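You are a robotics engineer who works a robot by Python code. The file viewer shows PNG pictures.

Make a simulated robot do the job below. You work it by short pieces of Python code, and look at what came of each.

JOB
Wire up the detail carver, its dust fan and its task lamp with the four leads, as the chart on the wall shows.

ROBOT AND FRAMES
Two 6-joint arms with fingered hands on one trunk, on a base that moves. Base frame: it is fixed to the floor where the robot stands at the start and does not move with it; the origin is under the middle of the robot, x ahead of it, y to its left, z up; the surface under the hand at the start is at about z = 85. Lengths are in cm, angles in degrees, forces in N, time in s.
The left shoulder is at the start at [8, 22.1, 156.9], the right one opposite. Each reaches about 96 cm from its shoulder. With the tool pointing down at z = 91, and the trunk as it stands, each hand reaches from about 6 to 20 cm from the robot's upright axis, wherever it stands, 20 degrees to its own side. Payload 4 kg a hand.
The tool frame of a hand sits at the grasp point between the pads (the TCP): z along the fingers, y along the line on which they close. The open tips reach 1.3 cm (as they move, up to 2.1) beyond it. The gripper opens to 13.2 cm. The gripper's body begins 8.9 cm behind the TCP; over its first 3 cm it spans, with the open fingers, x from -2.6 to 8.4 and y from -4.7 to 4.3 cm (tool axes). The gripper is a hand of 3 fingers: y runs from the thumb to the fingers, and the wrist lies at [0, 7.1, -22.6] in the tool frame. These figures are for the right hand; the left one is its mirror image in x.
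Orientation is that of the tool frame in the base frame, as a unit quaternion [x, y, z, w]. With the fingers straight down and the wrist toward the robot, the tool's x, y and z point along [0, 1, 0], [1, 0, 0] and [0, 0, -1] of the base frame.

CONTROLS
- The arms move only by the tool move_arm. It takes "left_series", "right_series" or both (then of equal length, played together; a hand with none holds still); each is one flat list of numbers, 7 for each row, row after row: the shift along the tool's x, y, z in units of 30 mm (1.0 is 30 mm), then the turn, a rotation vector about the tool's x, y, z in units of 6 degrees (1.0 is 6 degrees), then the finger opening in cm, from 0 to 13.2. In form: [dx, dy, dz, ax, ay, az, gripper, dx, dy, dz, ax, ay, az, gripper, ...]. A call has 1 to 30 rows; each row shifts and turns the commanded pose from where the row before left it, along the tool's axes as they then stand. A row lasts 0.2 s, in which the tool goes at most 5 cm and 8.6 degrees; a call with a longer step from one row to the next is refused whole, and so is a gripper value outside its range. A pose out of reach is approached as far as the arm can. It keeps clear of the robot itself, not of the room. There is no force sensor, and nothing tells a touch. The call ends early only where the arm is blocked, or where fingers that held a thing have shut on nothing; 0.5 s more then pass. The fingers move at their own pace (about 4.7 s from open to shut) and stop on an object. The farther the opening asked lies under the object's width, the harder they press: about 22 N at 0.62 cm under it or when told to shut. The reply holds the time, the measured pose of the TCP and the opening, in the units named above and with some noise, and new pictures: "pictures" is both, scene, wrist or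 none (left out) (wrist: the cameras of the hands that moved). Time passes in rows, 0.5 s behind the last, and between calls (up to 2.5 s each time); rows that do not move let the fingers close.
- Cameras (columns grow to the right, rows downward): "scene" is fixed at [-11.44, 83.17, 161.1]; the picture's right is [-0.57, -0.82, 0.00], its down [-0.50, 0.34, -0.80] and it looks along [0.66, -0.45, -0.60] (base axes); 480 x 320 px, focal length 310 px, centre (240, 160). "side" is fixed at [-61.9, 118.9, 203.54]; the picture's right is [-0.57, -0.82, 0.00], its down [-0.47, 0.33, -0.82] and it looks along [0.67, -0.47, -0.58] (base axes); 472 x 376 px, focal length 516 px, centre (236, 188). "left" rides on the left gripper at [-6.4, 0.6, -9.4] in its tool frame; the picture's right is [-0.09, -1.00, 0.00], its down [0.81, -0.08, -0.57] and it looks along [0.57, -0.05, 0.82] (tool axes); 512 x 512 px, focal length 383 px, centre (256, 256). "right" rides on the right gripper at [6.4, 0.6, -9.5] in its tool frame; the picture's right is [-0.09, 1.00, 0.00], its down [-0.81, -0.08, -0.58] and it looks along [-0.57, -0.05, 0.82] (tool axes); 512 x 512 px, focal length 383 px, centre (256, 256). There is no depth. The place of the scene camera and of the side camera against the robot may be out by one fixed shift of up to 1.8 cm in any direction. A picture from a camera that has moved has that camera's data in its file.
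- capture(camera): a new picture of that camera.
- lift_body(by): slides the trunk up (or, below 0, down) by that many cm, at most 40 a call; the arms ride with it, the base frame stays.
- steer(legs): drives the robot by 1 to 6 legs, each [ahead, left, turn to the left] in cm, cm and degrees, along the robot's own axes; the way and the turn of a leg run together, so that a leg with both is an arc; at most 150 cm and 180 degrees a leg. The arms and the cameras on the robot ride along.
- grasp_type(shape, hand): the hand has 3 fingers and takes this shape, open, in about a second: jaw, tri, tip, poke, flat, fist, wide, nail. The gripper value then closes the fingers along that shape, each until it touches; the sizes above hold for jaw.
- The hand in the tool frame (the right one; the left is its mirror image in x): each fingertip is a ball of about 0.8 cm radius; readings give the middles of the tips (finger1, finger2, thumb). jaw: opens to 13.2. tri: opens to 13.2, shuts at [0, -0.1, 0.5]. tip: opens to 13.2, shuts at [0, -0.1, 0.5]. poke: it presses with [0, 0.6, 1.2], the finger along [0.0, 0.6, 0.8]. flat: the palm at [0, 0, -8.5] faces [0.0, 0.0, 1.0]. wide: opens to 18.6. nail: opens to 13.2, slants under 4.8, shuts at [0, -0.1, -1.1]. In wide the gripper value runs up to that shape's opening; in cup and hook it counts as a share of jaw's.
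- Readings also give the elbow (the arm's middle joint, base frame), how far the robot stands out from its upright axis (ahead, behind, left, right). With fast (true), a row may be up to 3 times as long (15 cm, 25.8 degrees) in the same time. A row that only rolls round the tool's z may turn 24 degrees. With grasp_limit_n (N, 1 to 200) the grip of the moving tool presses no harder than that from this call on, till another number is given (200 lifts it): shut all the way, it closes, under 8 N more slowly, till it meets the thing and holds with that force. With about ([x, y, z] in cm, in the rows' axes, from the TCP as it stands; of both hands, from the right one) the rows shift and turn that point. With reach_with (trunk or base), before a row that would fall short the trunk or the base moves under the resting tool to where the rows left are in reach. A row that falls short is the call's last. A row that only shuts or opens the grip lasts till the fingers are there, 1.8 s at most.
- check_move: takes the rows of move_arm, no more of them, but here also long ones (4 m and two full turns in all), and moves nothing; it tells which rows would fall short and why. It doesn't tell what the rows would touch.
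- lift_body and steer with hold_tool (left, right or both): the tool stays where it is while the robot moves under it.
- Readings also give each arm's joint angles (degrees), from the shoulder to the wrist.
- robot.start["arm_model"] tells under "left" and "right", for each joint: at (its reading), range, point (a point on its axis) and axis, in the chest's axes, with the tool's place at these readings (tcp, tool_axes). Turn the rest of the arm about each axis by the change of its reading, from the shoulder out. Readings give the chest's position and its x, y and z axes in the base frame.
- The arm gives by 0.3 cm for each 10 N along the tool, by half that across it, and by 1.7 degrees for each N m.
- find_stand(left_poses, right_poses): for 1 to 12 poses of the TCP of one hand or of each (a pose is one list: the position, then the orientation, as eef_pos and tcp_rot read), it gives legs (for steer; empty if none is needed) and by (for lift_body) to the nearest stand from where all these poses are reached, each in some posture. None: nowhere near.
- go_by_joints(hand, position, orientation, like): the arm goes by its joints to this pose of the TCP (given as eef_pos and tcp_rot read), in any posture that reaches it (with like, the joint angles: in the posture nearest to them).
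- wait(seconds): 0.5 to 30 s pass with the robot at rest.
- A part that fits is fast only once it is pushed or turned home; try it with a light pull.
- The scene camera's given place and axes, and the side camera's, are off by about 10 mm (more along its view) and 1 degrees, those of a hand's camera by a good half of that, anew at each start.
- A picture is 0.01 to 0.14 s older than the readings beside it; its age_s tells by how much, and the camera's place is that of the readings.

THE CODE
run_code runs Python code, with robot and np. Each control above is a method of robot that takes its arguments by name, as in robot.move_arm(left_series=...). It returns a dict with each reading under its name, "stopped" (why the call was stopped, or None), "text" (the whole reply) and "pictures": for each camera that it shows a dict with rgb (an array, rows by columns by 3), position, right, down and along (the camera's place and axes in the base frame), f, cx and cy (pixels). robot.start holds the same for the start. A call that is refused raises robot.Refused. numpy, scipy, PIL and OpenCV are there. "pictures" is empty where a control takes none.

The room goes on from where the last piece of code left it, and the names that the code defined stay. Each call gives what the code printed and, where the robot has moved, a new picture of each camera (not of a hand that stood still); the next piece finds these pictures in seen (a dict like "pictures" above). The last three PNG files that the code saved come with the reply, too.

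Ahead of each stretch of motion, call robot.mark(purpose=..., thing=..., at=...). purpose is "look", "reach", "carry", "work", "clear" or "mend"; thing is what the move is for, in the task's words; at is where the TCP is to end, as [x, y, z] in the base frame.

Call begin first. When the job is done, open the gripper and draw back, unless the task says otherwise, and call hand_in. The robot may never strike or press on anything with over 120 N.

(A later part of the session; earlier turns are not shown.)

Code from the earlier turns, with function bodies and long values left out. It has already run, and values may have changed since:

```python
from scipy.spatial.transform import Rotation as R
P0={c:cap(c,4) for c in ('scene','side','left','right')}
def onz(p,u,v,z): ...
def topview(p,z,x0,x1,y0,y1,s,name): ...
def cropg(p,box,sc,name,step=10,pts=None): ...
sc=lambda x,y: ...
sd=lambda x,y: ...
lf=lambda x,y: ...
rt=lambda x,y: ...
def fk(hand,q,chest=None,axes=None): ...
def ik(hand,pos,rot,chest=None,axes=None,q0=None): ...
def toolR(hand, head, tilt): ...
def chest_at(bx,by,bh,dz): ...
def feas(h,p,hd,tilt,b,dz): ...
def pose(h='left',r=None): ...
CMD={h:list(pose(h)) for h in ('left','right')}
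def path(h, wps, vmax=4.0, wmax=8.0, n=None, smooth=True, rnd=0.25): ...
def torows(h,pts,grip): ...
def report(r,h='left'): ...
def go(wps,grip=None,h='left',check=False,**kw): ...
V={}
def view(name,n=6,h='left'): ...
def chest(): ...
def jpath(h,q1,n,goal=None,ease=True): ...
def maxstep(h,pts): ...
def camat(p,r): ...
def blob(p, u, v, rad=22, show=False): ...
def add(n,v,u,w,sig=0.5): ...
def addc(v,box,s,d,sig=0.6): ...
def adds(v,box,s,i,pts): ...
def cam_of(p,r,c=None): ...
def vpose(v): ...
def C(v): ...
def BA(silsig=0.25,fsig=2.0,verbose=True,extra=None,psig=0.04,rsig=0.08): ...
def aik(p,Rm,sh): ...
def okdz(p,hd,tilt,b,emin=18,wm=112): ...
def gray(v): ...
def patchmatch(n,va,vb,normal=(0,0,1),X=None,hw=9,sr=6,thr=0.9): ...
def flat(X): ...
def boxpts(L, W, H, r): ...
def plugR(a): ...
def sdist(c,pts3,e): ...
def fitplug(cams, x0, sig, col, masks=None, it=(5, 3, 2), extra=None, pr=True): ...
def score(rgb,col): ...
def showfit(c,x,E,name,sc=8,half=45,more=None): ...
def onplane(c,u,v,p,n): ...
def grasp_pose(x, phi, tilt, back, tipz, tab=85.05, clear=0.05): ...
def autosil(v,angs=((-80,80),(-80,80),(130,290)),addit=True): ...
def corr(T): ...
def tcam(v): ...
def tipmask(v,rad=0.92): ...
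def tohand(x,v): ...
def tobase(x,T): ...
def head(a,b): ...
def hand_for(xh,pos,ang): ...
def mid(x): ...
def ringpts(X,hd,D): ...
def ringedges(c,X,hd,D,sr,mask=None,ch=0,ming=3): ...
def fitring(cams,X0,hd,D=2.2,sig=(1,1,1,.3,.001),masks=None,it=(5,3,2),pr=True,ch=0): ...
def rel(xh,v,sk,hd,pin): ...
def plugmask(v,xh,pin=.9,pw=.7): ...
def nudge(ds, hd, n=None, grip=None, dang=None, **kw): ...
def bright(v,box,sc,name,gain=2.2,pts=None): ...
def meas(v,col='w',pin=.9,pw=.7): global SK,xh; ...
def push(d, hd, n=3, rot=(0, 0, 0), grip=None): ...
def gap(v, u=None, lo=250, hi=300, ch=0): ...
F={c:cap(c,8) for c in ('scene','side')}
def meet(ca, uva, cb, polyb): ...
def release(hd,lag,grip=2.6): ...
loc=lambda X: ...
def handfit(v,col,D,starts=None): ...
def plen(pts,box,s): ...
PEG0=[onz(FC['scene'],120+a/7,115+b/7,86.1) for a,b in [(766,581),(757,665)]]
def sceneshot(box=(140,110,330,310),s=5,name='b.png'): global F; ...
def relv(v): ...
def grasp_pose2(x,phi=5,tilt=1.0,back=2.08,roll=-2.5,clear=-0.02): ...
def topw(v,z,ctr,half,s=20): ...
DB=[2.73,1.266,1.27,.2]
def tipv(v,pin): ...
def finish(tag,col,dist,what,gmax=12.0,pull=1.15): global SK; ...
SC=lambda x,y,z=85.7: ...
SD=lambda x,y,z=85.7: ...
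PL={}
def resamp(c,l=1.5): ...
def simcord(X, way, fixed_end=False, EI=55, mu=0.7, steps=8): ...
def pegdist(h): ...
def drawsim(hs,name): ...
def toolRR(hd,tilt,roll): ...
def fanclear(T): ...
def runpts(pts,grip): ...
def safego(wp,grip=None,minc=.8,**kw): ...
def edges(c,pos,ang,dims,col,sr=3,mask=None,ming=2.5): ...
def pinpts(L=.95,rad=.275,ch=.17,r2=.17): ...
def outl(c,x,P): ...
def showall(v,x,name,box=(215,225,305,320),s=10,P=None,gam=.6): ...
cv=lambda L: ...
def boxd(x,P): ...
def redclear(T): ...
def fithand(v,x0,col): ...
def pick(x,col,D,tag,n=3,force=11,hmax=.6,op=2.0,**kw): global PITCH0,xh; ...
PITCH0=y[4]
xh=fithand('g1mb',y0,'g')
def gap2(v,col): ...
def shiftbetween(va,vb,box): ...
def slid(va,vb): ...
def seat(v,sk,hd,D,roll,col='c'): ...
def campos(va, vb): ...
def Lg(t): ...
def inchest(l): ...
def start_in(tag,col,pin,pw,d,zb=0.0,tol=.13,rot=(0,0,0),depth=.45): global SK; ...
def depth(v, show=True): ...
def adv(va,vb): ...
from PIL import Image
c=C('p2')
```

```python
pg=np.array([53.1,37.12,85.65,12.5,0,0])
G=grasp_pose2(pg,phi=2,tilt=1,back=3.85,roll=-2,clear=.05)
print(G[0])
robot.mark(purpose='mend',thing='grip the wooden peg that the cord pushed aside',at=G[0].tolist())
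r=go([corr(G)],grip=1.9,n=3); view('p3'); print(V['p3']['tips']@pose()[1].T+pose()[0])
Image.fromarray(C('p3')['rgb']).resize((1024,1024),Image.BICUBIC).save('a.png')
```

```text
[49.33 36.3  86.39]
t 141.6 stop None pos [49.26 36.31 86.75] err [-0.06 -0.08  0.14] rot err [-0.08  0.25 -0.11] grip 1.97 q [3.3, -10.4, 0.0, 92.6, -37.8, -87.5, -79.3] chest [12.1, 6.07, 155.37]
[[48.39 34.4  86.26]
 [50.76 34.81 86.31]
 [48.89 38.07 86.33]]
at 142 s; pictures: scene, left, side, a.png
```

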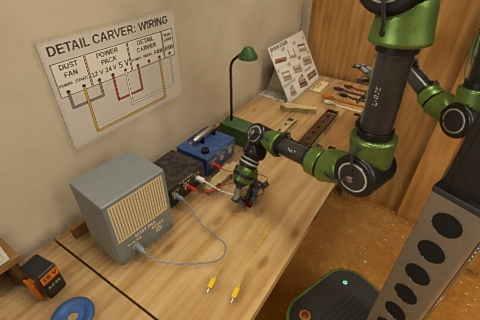

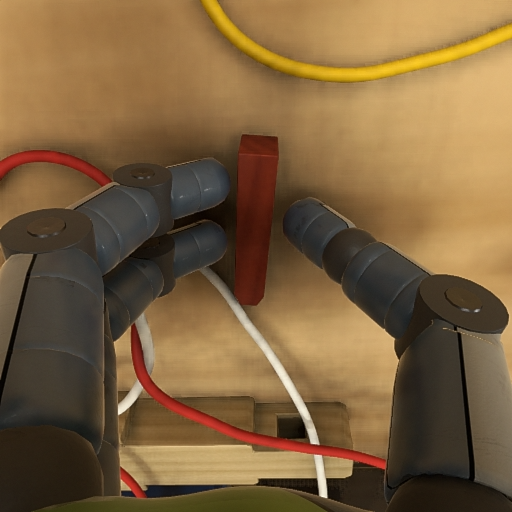

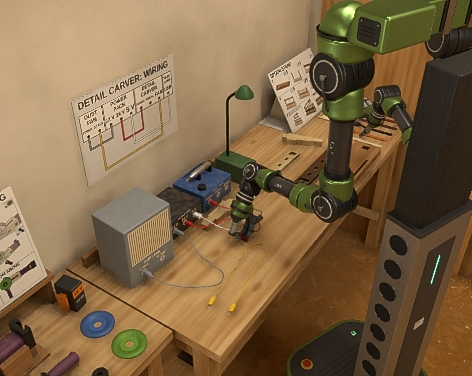

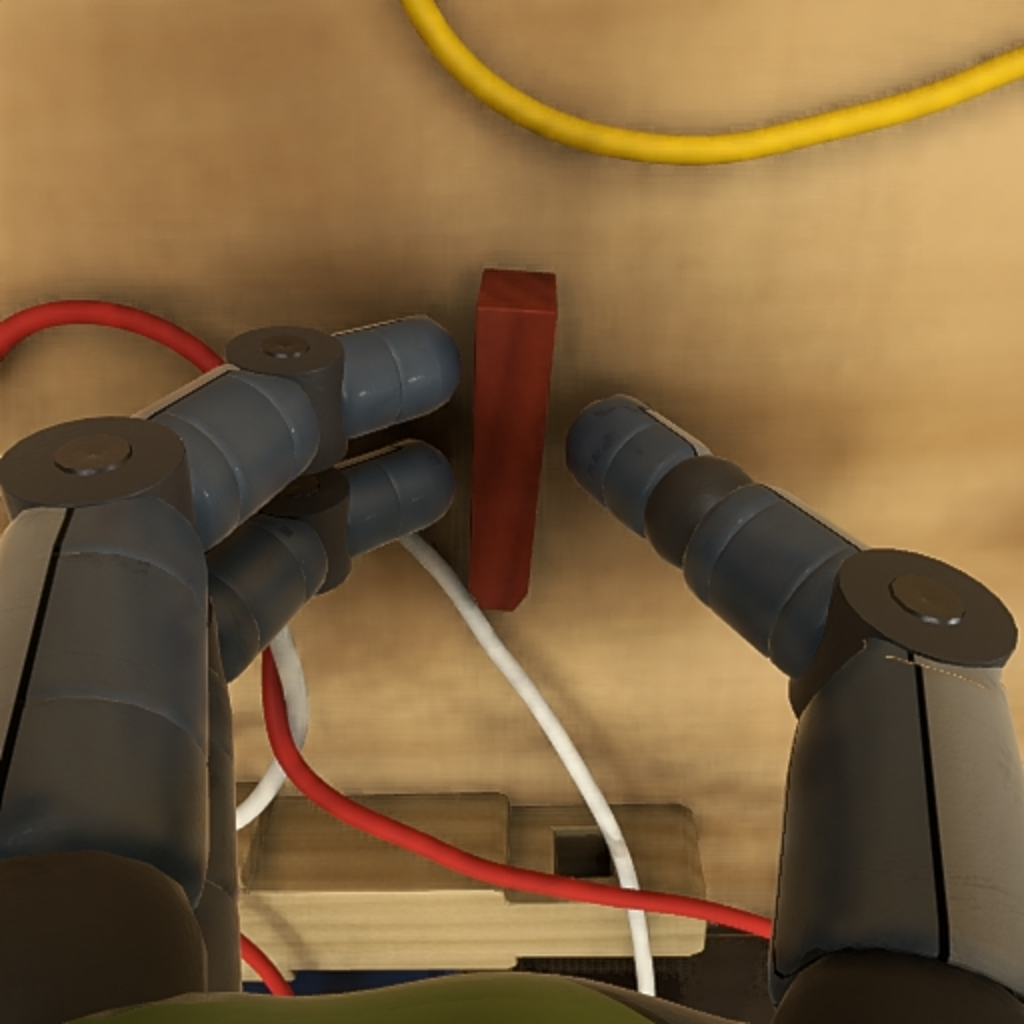

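```python
def tri(obs):
    A=np.zeros((3,3));b=np.zeros(3)
    for c,u,v in obs:
        d=np.array(c['along'])+np.array(c['right'])*(u-c['cx'])/c['f']+np.array(c['down'])*(v-c['cy'])/c['f']; d/=np.linalg.norm(d)
        M=np.eye(3)-np.outer(d,d);A+=M;b+=M@np.array(c['position'])
    return np.linalg.solve(A,b)
c2,c3=C('p2'),C('p3')
for a,b in [((531,207),(484,268)),((590,219),(555,274)),((527,234),(477,306)),((594,248),(557,310))]:
    print(tri([(c2,a[0]/2,a[1]/2),(c3,b[0]/2,b[1]/2)]))
for z in (84.9,85.07,85.3): print(z,np.linalg.norm(onz(c2,531/2,207/2,z)-onz(c2,590/2,219/2,z)),np.linalg.norm(onz(c3,484/2,268/2,z)-onz(c3,555/2,274/2,z)))
print(pose()[0],CMD['left'][0])
```

```text
[47.18 35.19 84.55]
[46.96 36.39 84.41]
[47.28 35.19 86.03]
[47.06 36.45 85.81]
84.9 1.1557391075840755 1.19347300525314
85.07 1.1428145031560888 1.1775443465479751
85.3 1.1253282736358685 1.1559938082998102
[49.26 36.31 86.75] [49.32 36.39 86.61]
at 142 s; pictures: none, as the robot has not moved
```

```python
r=nudge([(0,0,-.45),(0,0,-.45)],12.5,grip=[1.9,0],grasp_limit_n=8); view('p4'); print(V['p4']['tips']@pose()[1].T+pose()[0])
Image.fromarray(C('p4')['rgb']).resize((1024,1024),Image.BICUBIC).save('a.png')
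```

```text
t 142.9 stop None pos [49.38 36.38 86.54] err [ 0.06 -0.01  0.38] rot err [0.28 0.05 0.01] grip 1.14 q [3.3, -10.2, 0.0, 92.0, -38.2, -87.2, -78.9] chest [12.02, 6.03, 155.42]
[[48.42 35.18 86.05]
 [50.77 35.64 86.12]
 [49.1  37.81 86.27]]
at 143 s; pictures: scene, left, side, a.png
```

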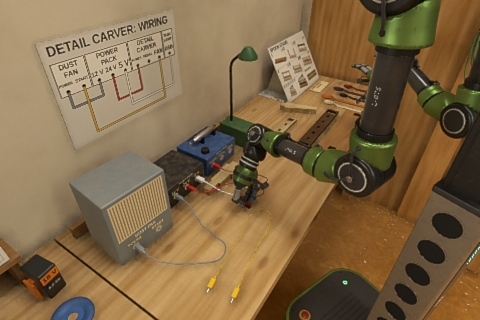

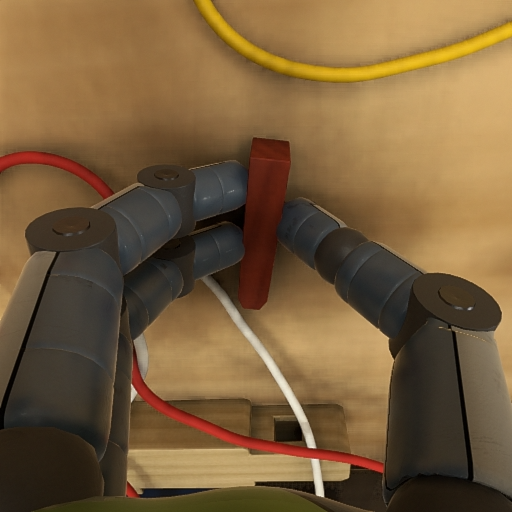

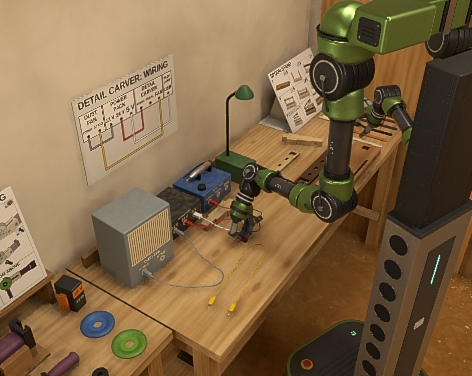

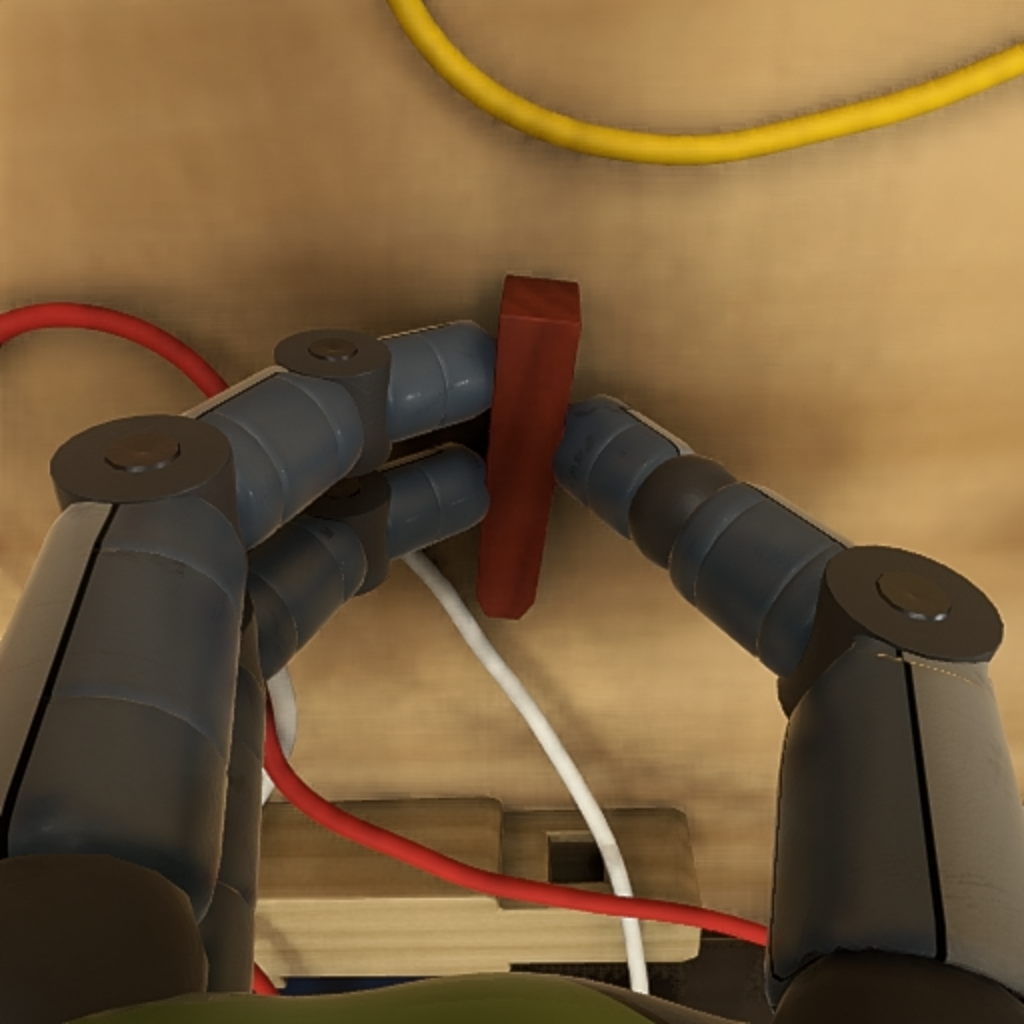

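```python
c=C('p4'); a=onz(c,540/2,320/2,86.15); b=onz(c,506/2,614/2,86.1); print(a,b)
hd_now=np.degrees(np.arctan2(*(b-a)[[1,0]])); hd0=np.degrees(np.arctan2(*(PEG0[0]-PEG0[1])[[1,0]])); print(hd_now,hd0)
cn=(a+b)/2; c0=(PEG0[0]+PEG0[1])/2; c0[2]=cn[2]
p0,r0=CMD['left']
def TP(s,w,dz):
    W=R.from_euler('z',(hd0-hd_now)*w,degrees=True).as_matrix(); return cn+(c0-cn)*s+W@(p0-cn)+[0,0,dz],W@r0
wp=[TP(.06,0,.9),TP(.4,.25,1.1),TP(1,1,.9),TP(1,1,.15)]
robot.mark(purpose='mend',thing='set the wooden peg back where it lay',at=wp[-1][0].tolist())
r=safego(wp,grip=0,vmax=1.2); view('p5')
Image.fromarray(C('p5')['rgb']).resize((1024,1024),Image.BICUBIC).save('a.png')
```

```text
[47.21 36.24 86.15] [53.4  37.44 86.1 ]
10.952790155659326 -38.032603709119805
9 every row is in reach fan (np.float64(13.79), 5)
t 145.3 stop None pos [50.81 41.45 86.54] err [-0.11 -0.2   0.23] rot err [-0.25  0.04  0.01] grip 1.08 q [17.8, -13.7, 0.0, 95.3, -25.0, -51.1, -135.6] chest [12.03, 6.02, 155.43]
at 145 s; pictures: scene, left, side, a.png
```

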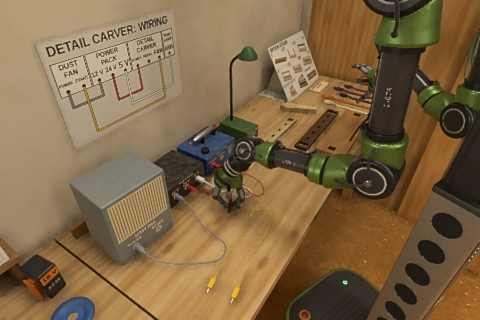

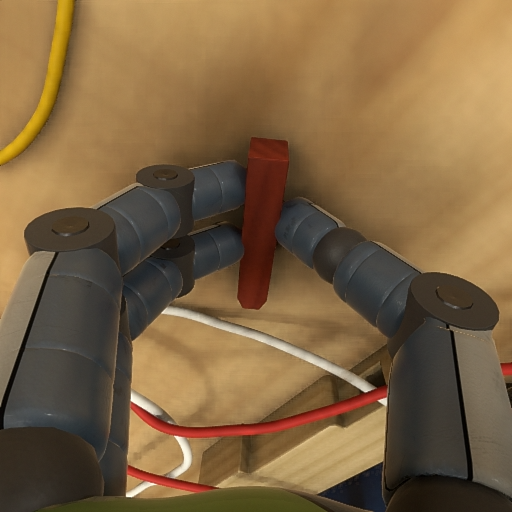

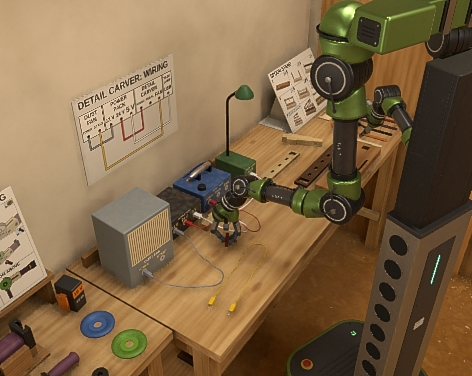

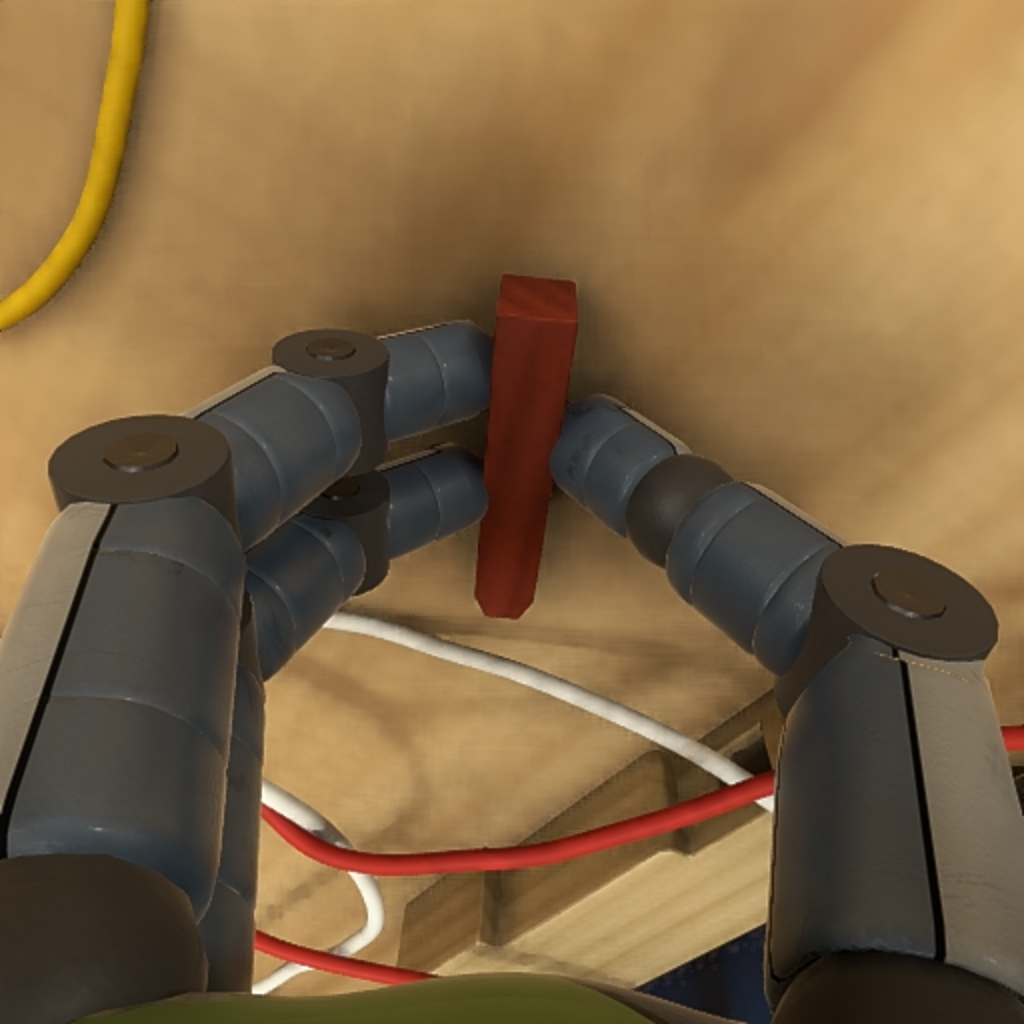

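```python
x=PL['y1'].copy()
Gp=grasp_pose2(x,phi=7,tilt=3,back=3,roll=-9,clear=2.7)
p0,r0=CMD['left']
robot.mark(purpose='clear',thing='let go of the wooden peg',at=(p0+[0,0,3]).tolist())
r=nudge([(0,0,0)],0,grip=2.4)
wp=[(p0+[0,0,3.5],r0),(np.array([41,50,92.5]),toolRR(40,2,-5)),(np.array([35,56,91.5]),toolRR(85,3,-10)),Gp]
robot.mark(purpose='reach',thing='first plug of the yellow lead',at=Gp[0].tolist())
r=safego(wp,grip=2.4,vmax=2.5,wmax=8.4)
if r is not None:
    view('y1p'); Image.fromarray(C('y1p')['rgb']).resize((1024,1024),Image.BICUBIC).save('a.png'); sceneshot()
```

```text
t 146.6 stop None pos [50.78 41.45 86.55] err [-0.14 -0.2   0.24] rot err [-0.29 -0.07  0.02] grip 2.59 q [17.9, -13.8, 0.0, 95.4, -24.8, -51.0, -135.7] chest [12.02, 6.02, 155.43]
21 every row is in reach fan (np.float64(11.42), 5)
t 151.5 stop None pos [31.4  59.37 89.2 ] err [ 0.01 -0.1  -0.05] rot err [-0.11 -0.01  0.06] grip 2.34 q [63.6, -4.6, 0.0, 92.3, -23.2, -109.1, -41.6] chest [12.01, 6.07, 155.43]
at 152 s; pictures: scene, left, side, a.png, b.png
```

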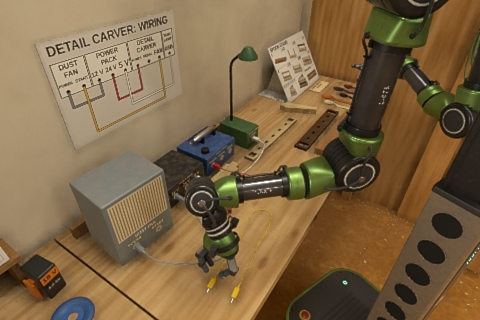

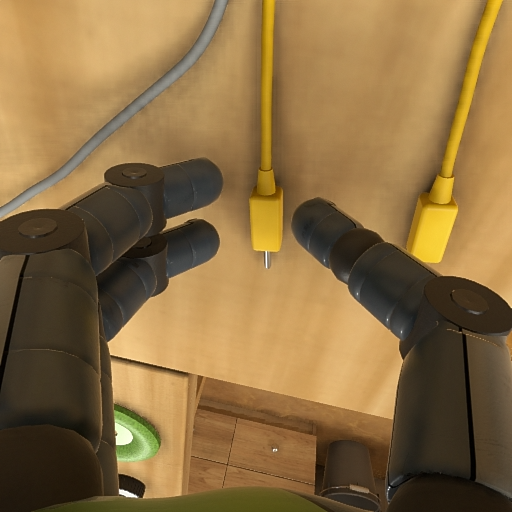

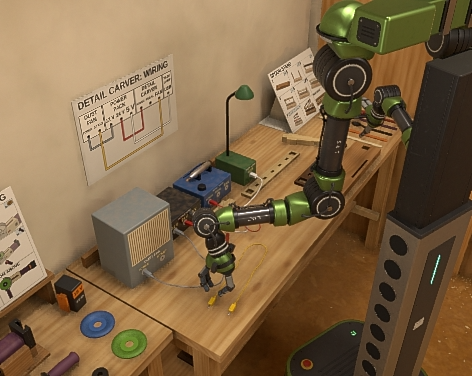

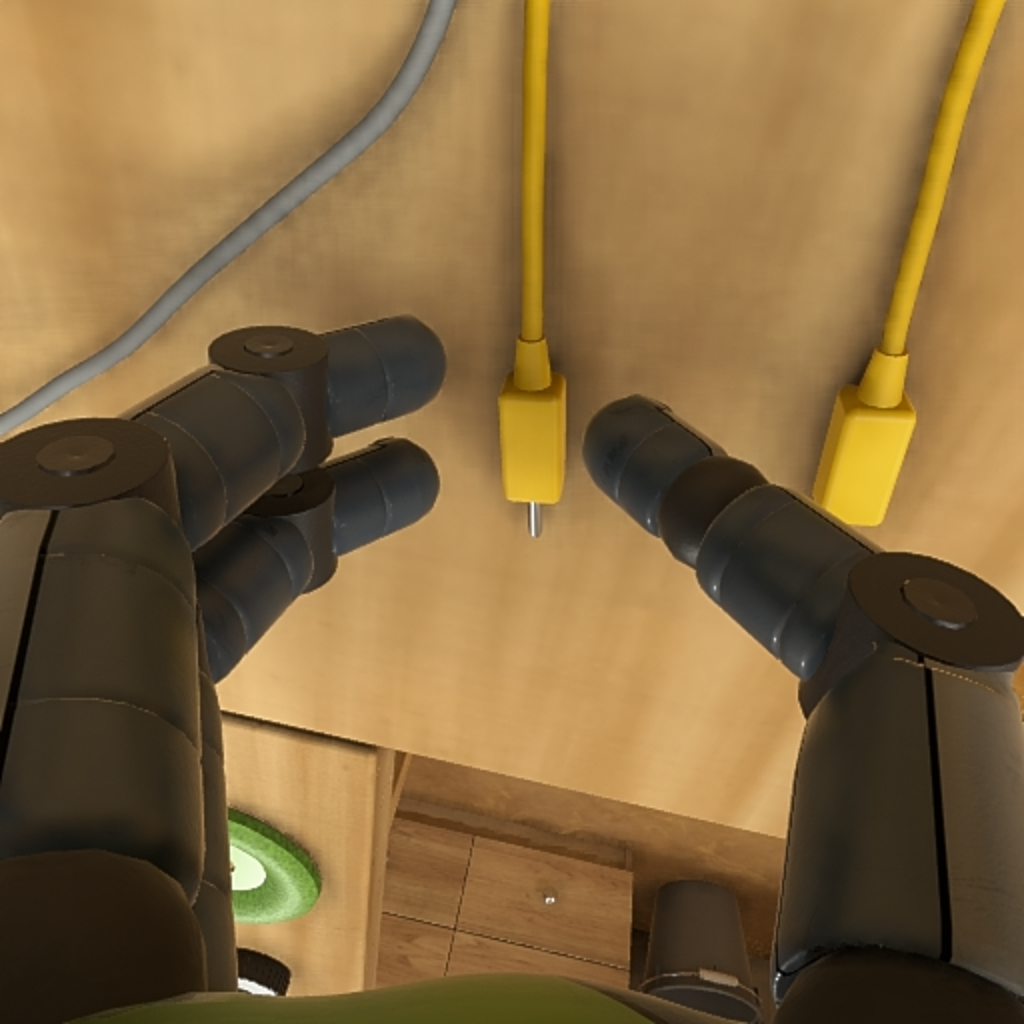

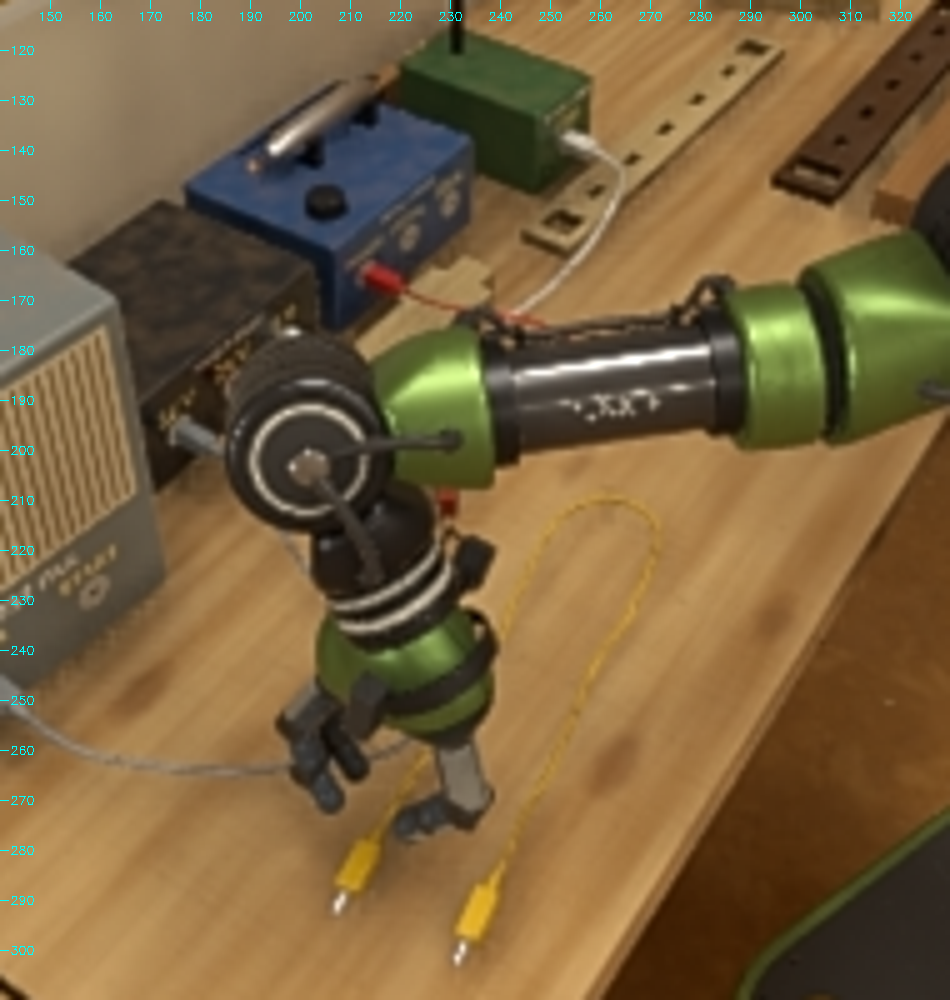

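```python
x,E=fitplug([C('y1p')],PL['y1'],[.8,.8,.1,10,.5,.5,.01,.01,.01,.005],'y',it=(12,8,5,3,2),masks=[tipmask('y1p')])
xf,E=fitplug([C('y1p')],x,[.8,.8,.05,10,.5,.5,.3,.2,.2,.1],'y',it=(3,2,2),masks=[tipmask('y1p')],extra=lambda y:[(y[7]-y[8])/.01])
showfit(C('y1p'),xf,E[0],'a.png',10,55)
x2,E2=fitplug([C('y1p')],PL['y2'],[.8,.8,.1,10,.5,.5,.01,.01,.01,.005],'y',it=(12,8,5,3,2),masks=[tipmask('y1p')])
x2f,E2=fitplug([C('y1p')],x2,[.8,.8,.05,10,.5,.5,.3,.2,.2,.1],'y',it=(3,2,2),masks=[tipmask('y1p')],extra=lambda y:[(y[7]-y[8])/.01])
showfit(C('y1p'),x2f,E2[0],'b.png',10,55)
tip=onz(C('y1p'),267.5,269,xf[2]); print(plugR(xf[3:6]).T@(tip-xf[:3]))
```

```text
[ 29.74  62.15  85.97 121.33  -0.09   0.64   2.73   1.29   1.27   0.2 ] +- [0.02 0.05 0.07 0.32 0.49 0.45 0.01 0.01 0.01 0.  ] med 0.4 [101]
[ 29.72  62.15  85.97 121.97  -0.11   0.52   2.71   1.32   1.32   0.23] +- [0.02 0.04 0.05 0.35 0.5  0.48 0.05 0.02 0.02 0.04] med 0.15 [93]
[ 23.96  58.72  85.79 122.16  -0.08  -0.2    2.73   1.27   1.27   0.2 ] +- [0.05 0.03 0.08 0.34 0.49 0.48 0.01 0.01 0.01 0.  ] med 0.14 [78]
[ 23.99  58.73  85.79 121.96  -0.04  -0.25   2.73   1.33   1.33   0.24] +- [0.15 0.24 0.05 0.36 0.49 0.49 0.28 0.03 0.03 0.06] med 0.1 [78]
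[ 1.39 -0.07  0.  ]
at 152 s; pictures: a.png, b.png
```

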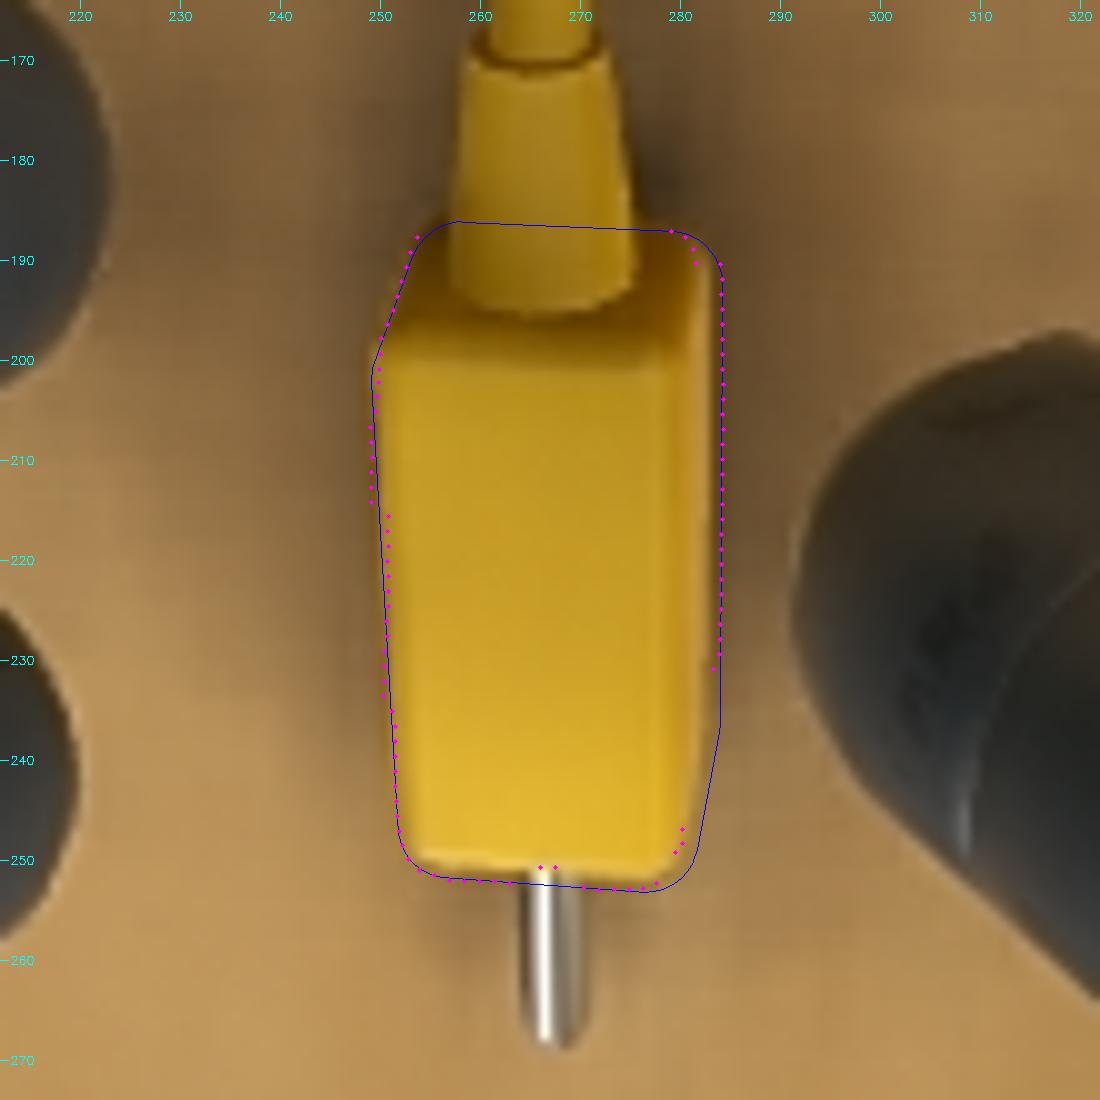

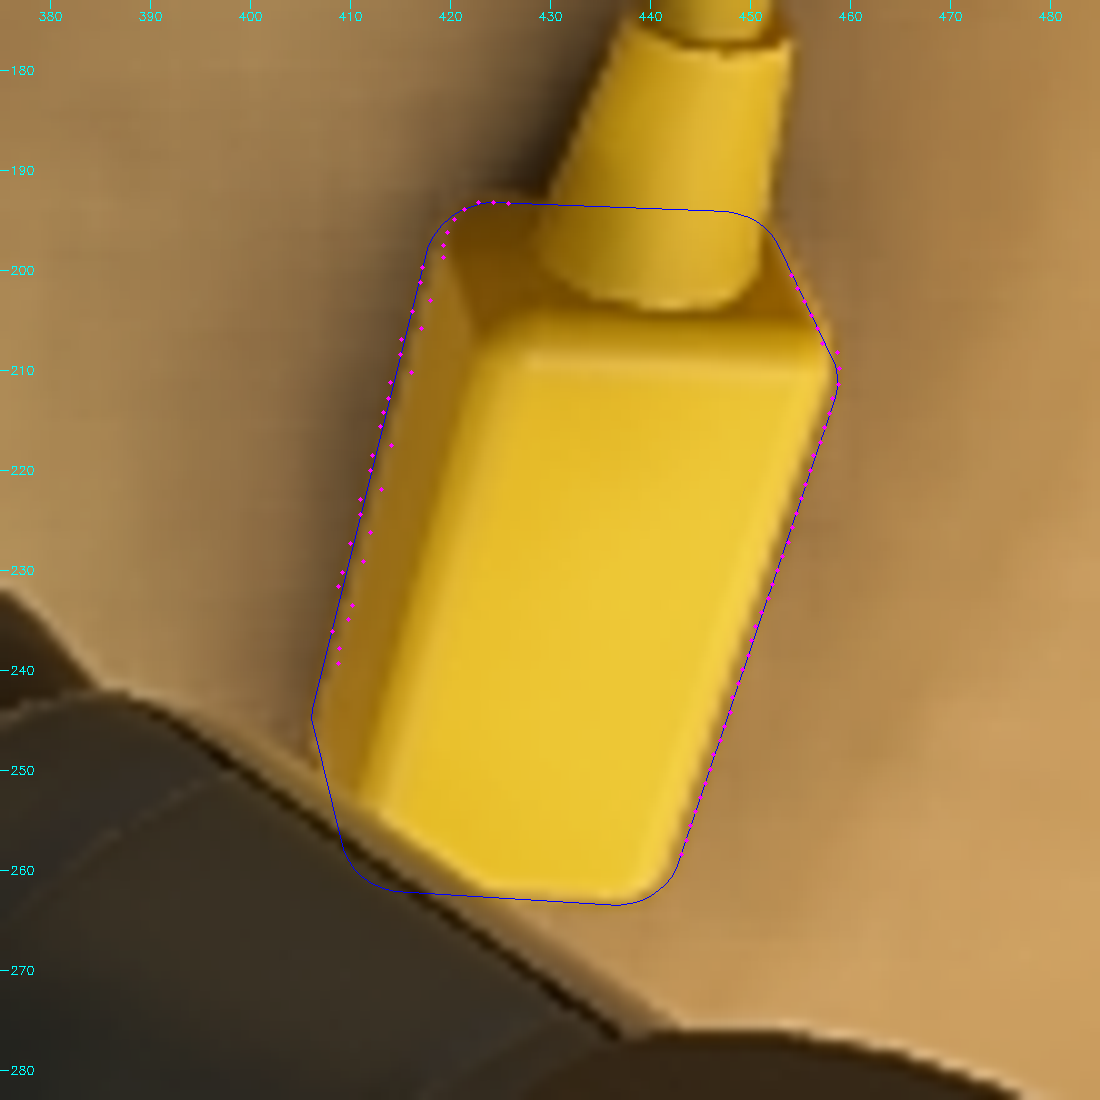

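```python
x0=np.r_[xf[:2],85.7,xf[3],0,0,DB]
xc,E=fitplug([C('y1p')],np.r_[xf[:6],DB],[.8,.8,.5,10,.5,.5,.01,.01,.01,.005],'c',it=(3,2,2),masks=[tipmask('y1p')])
showfit(C('y1p'),xc,E[0],'a.png',10,55)
xc2,E=fitplug([C('y1p')],np.r_[xc[:6],DB],[.8,.8,.5,10,.5,.5,.3,.2,.2,.005],'c',it=(3,2,2),masks=[tipmask('y1p')],extra=lambda y:[(y[7]-y[8])/.01,(y[2]-85.72)/.01])
G=grasp_pose2(xc,phi=7,tilt=3,back=2.1,roll=-4.5,clear=0); go([corr(G)],grip=1.9,n=3,check=True)
print([k for k in V])
```

```text
[ 29.72  62.25  85.78 121.7   -0.23   0.67   2.73   1.27   1.27   0.2 ] +- [0.02 0.05 0.08 0.24 0.49 0.41 0.01 0.01 0.01 0.  ] med 0.1 [121]
[ 29.71  62.29  85.72 121.67  -0.28   0.65   2.73   1.28   1.28   0.2 ] +- [0.01 0.01 0.01 0.24 0.49 0.45 0.02 0.01 0.01 0.  ] med 0.1 [121]
3 every row is in reach
left fingertips at the last pose, as now bent (base frame): [[33.1, 60.2, 86.0], [32.1, 62.4, 86.1], [28.9, 59.6, 85.8]]
['v0', 'v1', 'v2', 'v3', 'v4', 'v5', 'v6', 'v7', 'v8', 'v9', 'v10', 'v11', 'v12', 'v13', 'v14', 'v15', 'v16', 'v17', 'v18', 'v19', 'v20', 'v21', 'v22', 'v23', 'v24', 'v25', 'v26', 'v27', 'v28', 'v29', 'r1a', 'r1b', 'r1c', 'r1d', 'r1e', 'r1f', 'r1g', 'r1h', 'r1i', 'r1j', 'r2', 'r2a', 'r2b', 'r2d', 'r2e', 'r2f', 'r2g', 'r2i', 'r2j', 'g1', 'g1a', 'g1b', 'g1d', 'g1d2', 'g1k', 'g1ma', 'g1mb', 'g1n', 'g1e', 'g1f', 'g1g', 'g1h', 'g1i', 'g1j', 'g1o', 'g1p', 'g1q', 'g1r', 'g1s', 'g2', 'g2a', 'g2b', 'g2d', 'g2e', 'g2f', 'g2g', 'g2h', 'g2h2', 'g2i', 'g2j', 'p1', 'p2', 'p3', 'p4', 'p5', 'y1p']
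at 152 s; pictures: scene, side, a.png
```

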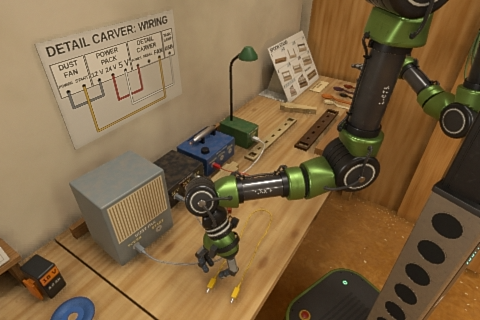

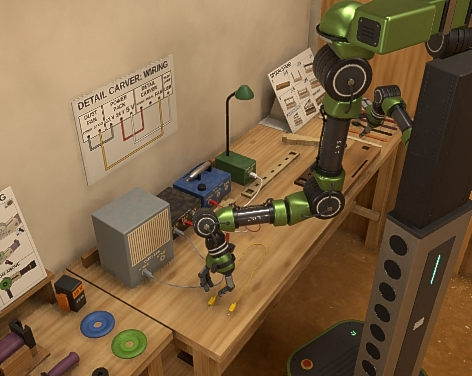

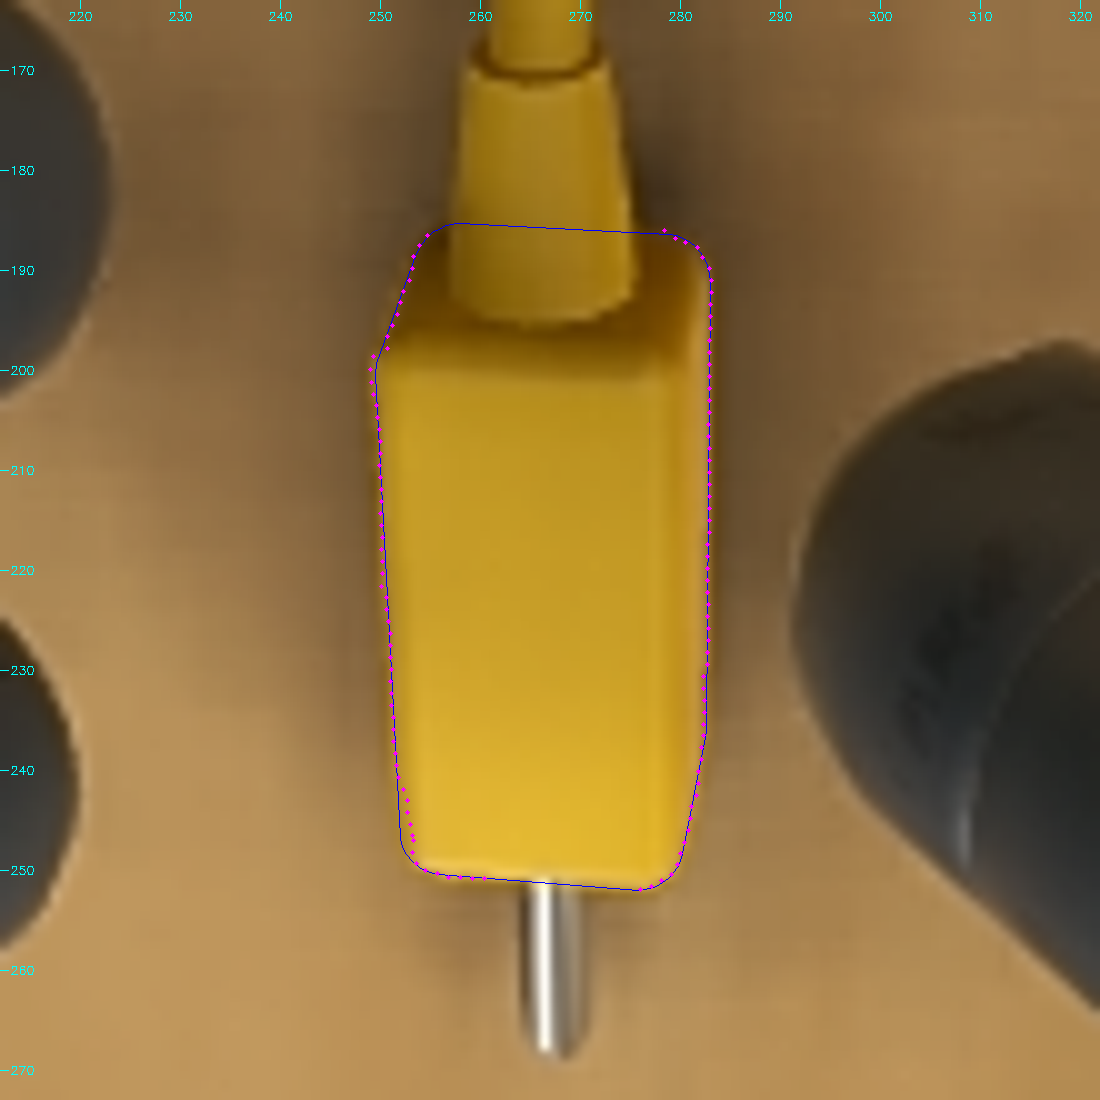

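```python
PL['y1']=xc.copy(); PL['y2']=np.r_[x2[:2],85.7,x2[3],0,0,DB]
robot.mark(purpose='reach',thing='first plug of the yellow lead',at=G[0].tolist())
y=pick(xc,'y',DB,'y1',op=1.9,force=11,phi=7,tilt=3,back=2.1,roll=-4.5,clear=0)
print(PITCH0)
```

```text
t 152.7 stop None pos [30.77 60.59 86.51] err [-0.02  0.07  0.06] rot err [-0.06 -0.04 -0.08] grip 1.92 q [63.7, -0.1, 0.0, 82.5, -25.2, -107.7, -40.3] chest [12.02, 6.03, 155.43]
[ 1.88  0.29 -0.81  7.23 -3.39  5.75  2.73  1.27  1.27  0.2 ] +- [0.04 0.01 0.06 0.18 0.48 0.37 0.01 0.01 0.01 0.  ] med 0.15 [141]
[[-3.37 -1.68  0.3 ]
 [-0.92 -1.84  0.34]
 [-1.7   1.63  0.22]]
t 154.0 stop None pos [30.67 60.62 86.54] err [-0.12  0.1   0.09] rot err [-0.06 -0.04 -0.08] grip 0.83 q [63.8, -0.2, 0.0, 82.5, -25.3, -107.8, -40.3] chest [12.05, 6.07, 155.29]
[[-1.18, 1.16, 0.53], [1.18, 1.1, 0.48], [0.02, -1.19, 0.24]]
in hand [ 1.91  0.39 -0.81 10.35 -3.55  7.41  2.73  1.27  1.27  0.2 ] score 46.5 tips [[-3.33, -0.95, 0.2], [-1.01, -1.29, 0.44], [-1.75, 1.18, 0.32]]
-3.387023931101841
at 154 s; pictures: scene, left, side, c.png
```

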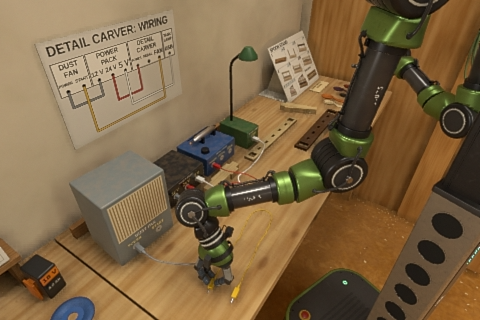

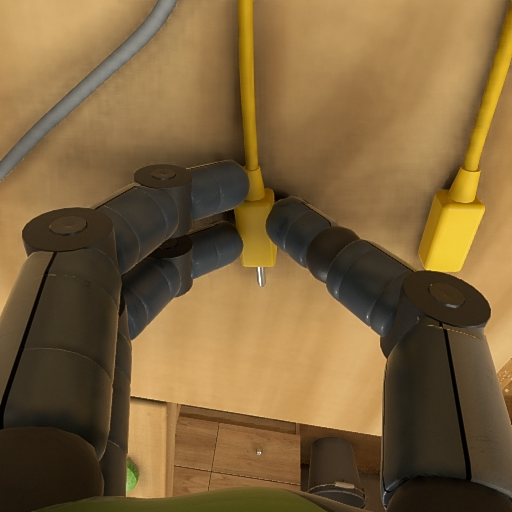

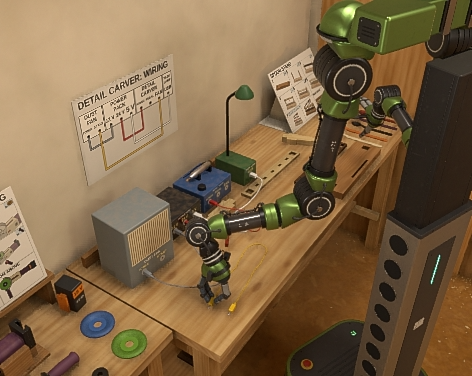

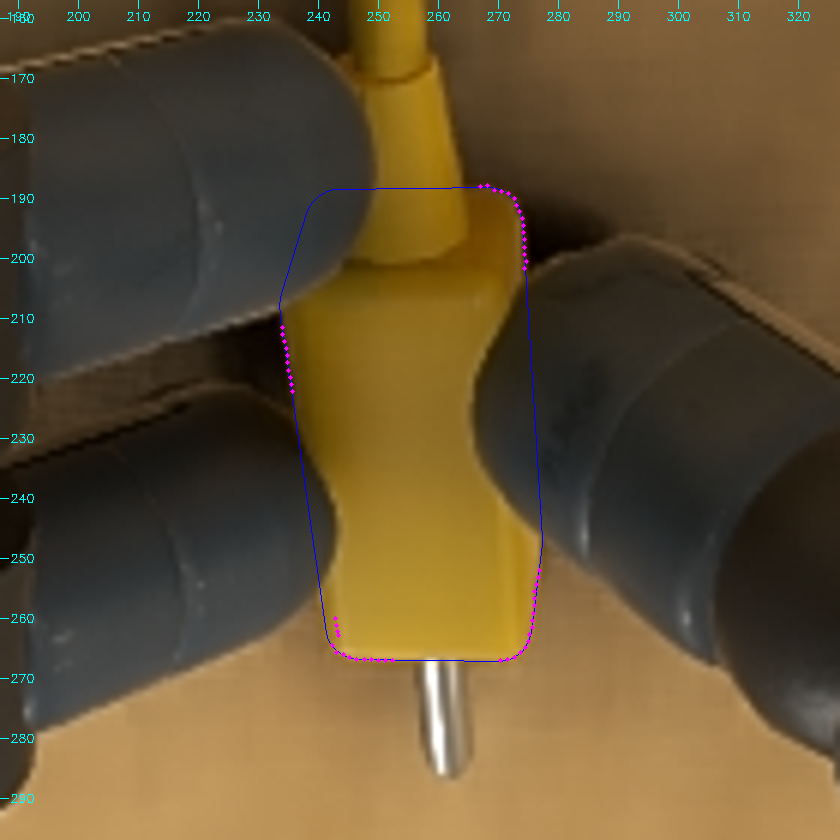

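```python
HD=21.2; nn=plugR([HD,0,0])[:,0]; lt=plugR([HD,0,0])[:,1]; SK=np.array([73.5,26.15,89.35]); PIN=1.4
wp=[hand_for(xh,(30.6,60.8,90),(119,0,-4)),hand_for(xh,(37,52,99),(90,0,-8)),hand_for(xh,(47,40,103),(55,0,-5)),hand_for(xh,(56,29,100),(28,0,0))]
for w in wp: print(w[0])
robot.mark(purpose='carry',thing='yellow plug to the carver FAN socket',at=hand_for(xh,SK,(HD,0,2))[0].tolist())
r=safego(wp,grip=0,vmax=2.6)
if r is not None:
    view('y1c'); xh1=fithand('y1c',xh,'y'); sceneshot(); cropg(F['side'],(150,160,310,320),6,'a.png')
```

```text
[31.48 59.   90.68]
[36.86 50.   99.68]
[ 45.76  38.43 103.68]
[ 54.21  28.11 100.69]
20 left hand would fall short: row 13, 15 (row 13: joint 5 at its end (1 is at the shoulder); short by 2.7 cm and 6.0 degrees; another posture of the arm reaches the last pose; with reach_with the robot looks for a place from which the rows are in reach) fan (np.float64(12.78), 12)
NOT MOVED
at 154 s; pictures: scene, side
```

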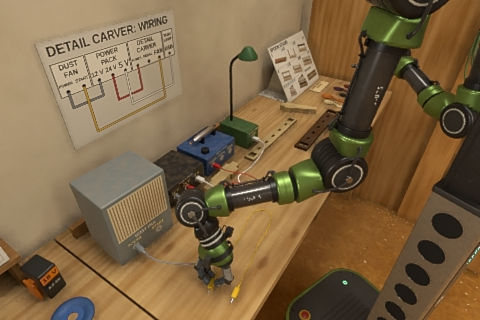

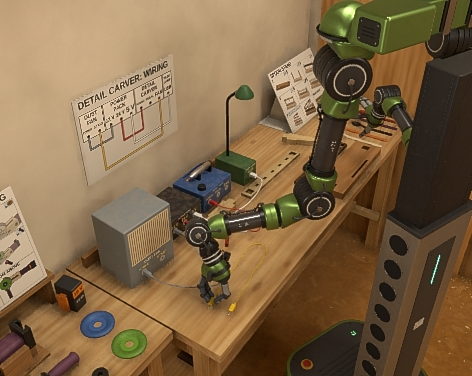

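```python
wp=[hand_for(xh,(30.6,60.8,90),(119,3,-4)),hand_for(xh,(37,52,99.5),(90,14,-10)),hand_for(xh,(47,40,104),(55,22,-7)),hand_for(xh,(56,29,101),(28,17,-2))]
for w in wp: print(w[0])
r=safego(wp,grip=0,vmax=2.6)
if r is not None:
    view('y1c'); xh1=fithand('y1c',xh,'y'); sceneshot(); cropg(F['side'],(150,160,310,320),6,'a.png')
```

```text
[31.5  58.98 90.58]
[36.83 49.9  99.67]
[ 45.68  38.35 103.88]
[ 54.1   28.07 101.07]
20 left hand would fall short: row 9, 10, 11, 12, 13 (row 9: the arm would meet the robot's body; short by 1.8 cm and 4.0 degrees; another posture of the arm reaches the last pose; with reach_with the robot looks for a place from which the rows are in reach) fan (np.float64(12.69), 12)
NOT MOVED
at 154 s; pictures: scene, side
```

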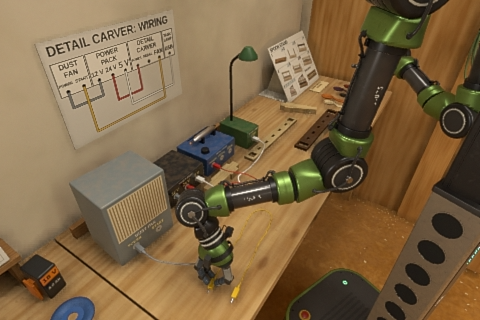

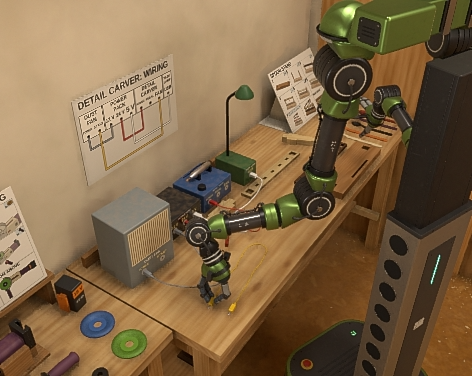

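```python
def chk(wp,**kw):
    pts=path('left',wp,**kw); t=robot.check_move(left_series=torows('left',pts,0))['text']; return len(pts),t.split('\n')[0][:150]
for z,pi,ro,dx in [(103,10,-5,0),(101,8,-5,0),(101,4,-5,0),(103,10,-5,2),(102,12,-3,2),(99,4,-5,0)]:
    wp=[hand_for(xh,(30.6,60.8,90),(119,1,-4)),hand_for(xh,(37+dx/2,52+dx/4,z-4),(90,pi*.5,ro-3)),hand_for(xh,(47+dx,40+dx/2,z),(55,pi,ro)),hand_for(xh,(56,29,z-3),(28,pi*.8,-1))]
    print(z,pi,ro,dx,chk(wp,vmax=2.6))
```

```text
103 10 -5 0 (20, 'every row is in reach')
101 8 -5 0 (19, 'every row is in reach')
101 4 -5 0 (19, 'every row is in reach')
103 10 -5 2 (20, 'every row is in reach')
102 12 -3 2 (19, 'every row is in reach')
99 4 -5 0 (19, 'every row is in reach')
at 154 s; pictures: scene, side
```

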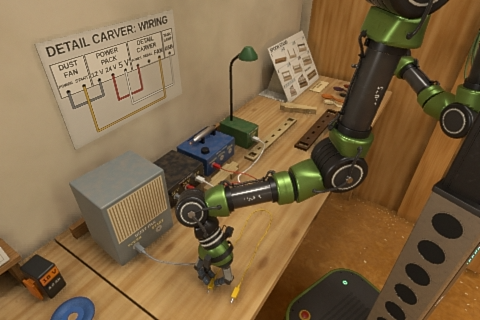

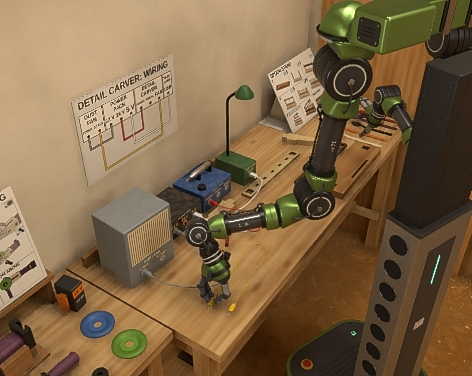

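```python
z,pi,ro,dx=103,10,-5,1
wp=[hand_for(xh,(30.6,60.8,90),(119,1,-4)),hand_for(xh,(37+dx/2,52+dx/4,z-4),(90,pi*.5,ro-3)),hand_for(xh,(47+dx,40+dx/2,z),(55,pi,ro)),hand_for(xh,(56,29,z-3),(28,pi*.8,-1))]
r=safego(wp,grip=0,vmax=2.6)
if r is not None:
    view('y1c'); xh1=fithand('y1c',xh,'y'); sceneshot(); cropg(F['side'],(150,160,310,320),6,'a.png')
```

```text
20 every row is in reach fan (np.float64(12.75), 12)
t 158.9 stop None pos [ 53.97  28.17 100.72] err [-0.17  0.09  0.32] rot err [-0.33 -0.06  0.14] grip 0.79 q [-11.2, -10.1, 0.0, 115.5, -37.1, -108.7, -68.3] chest [12.13, 6.02, 155.38]
in hand [ 1.88  0.37 -0.73 10.37 -3.15  6.67  2.73  1.27  1.27  0.2 ] score 47.7 tips [[-3.29, -0.95, 0.14], [-0.96, -1.29, 0.35], [-1.7, 1.18, 0.27]]
at 160 s; pictures: scene, left, side, c.png, b.png, a.png
```

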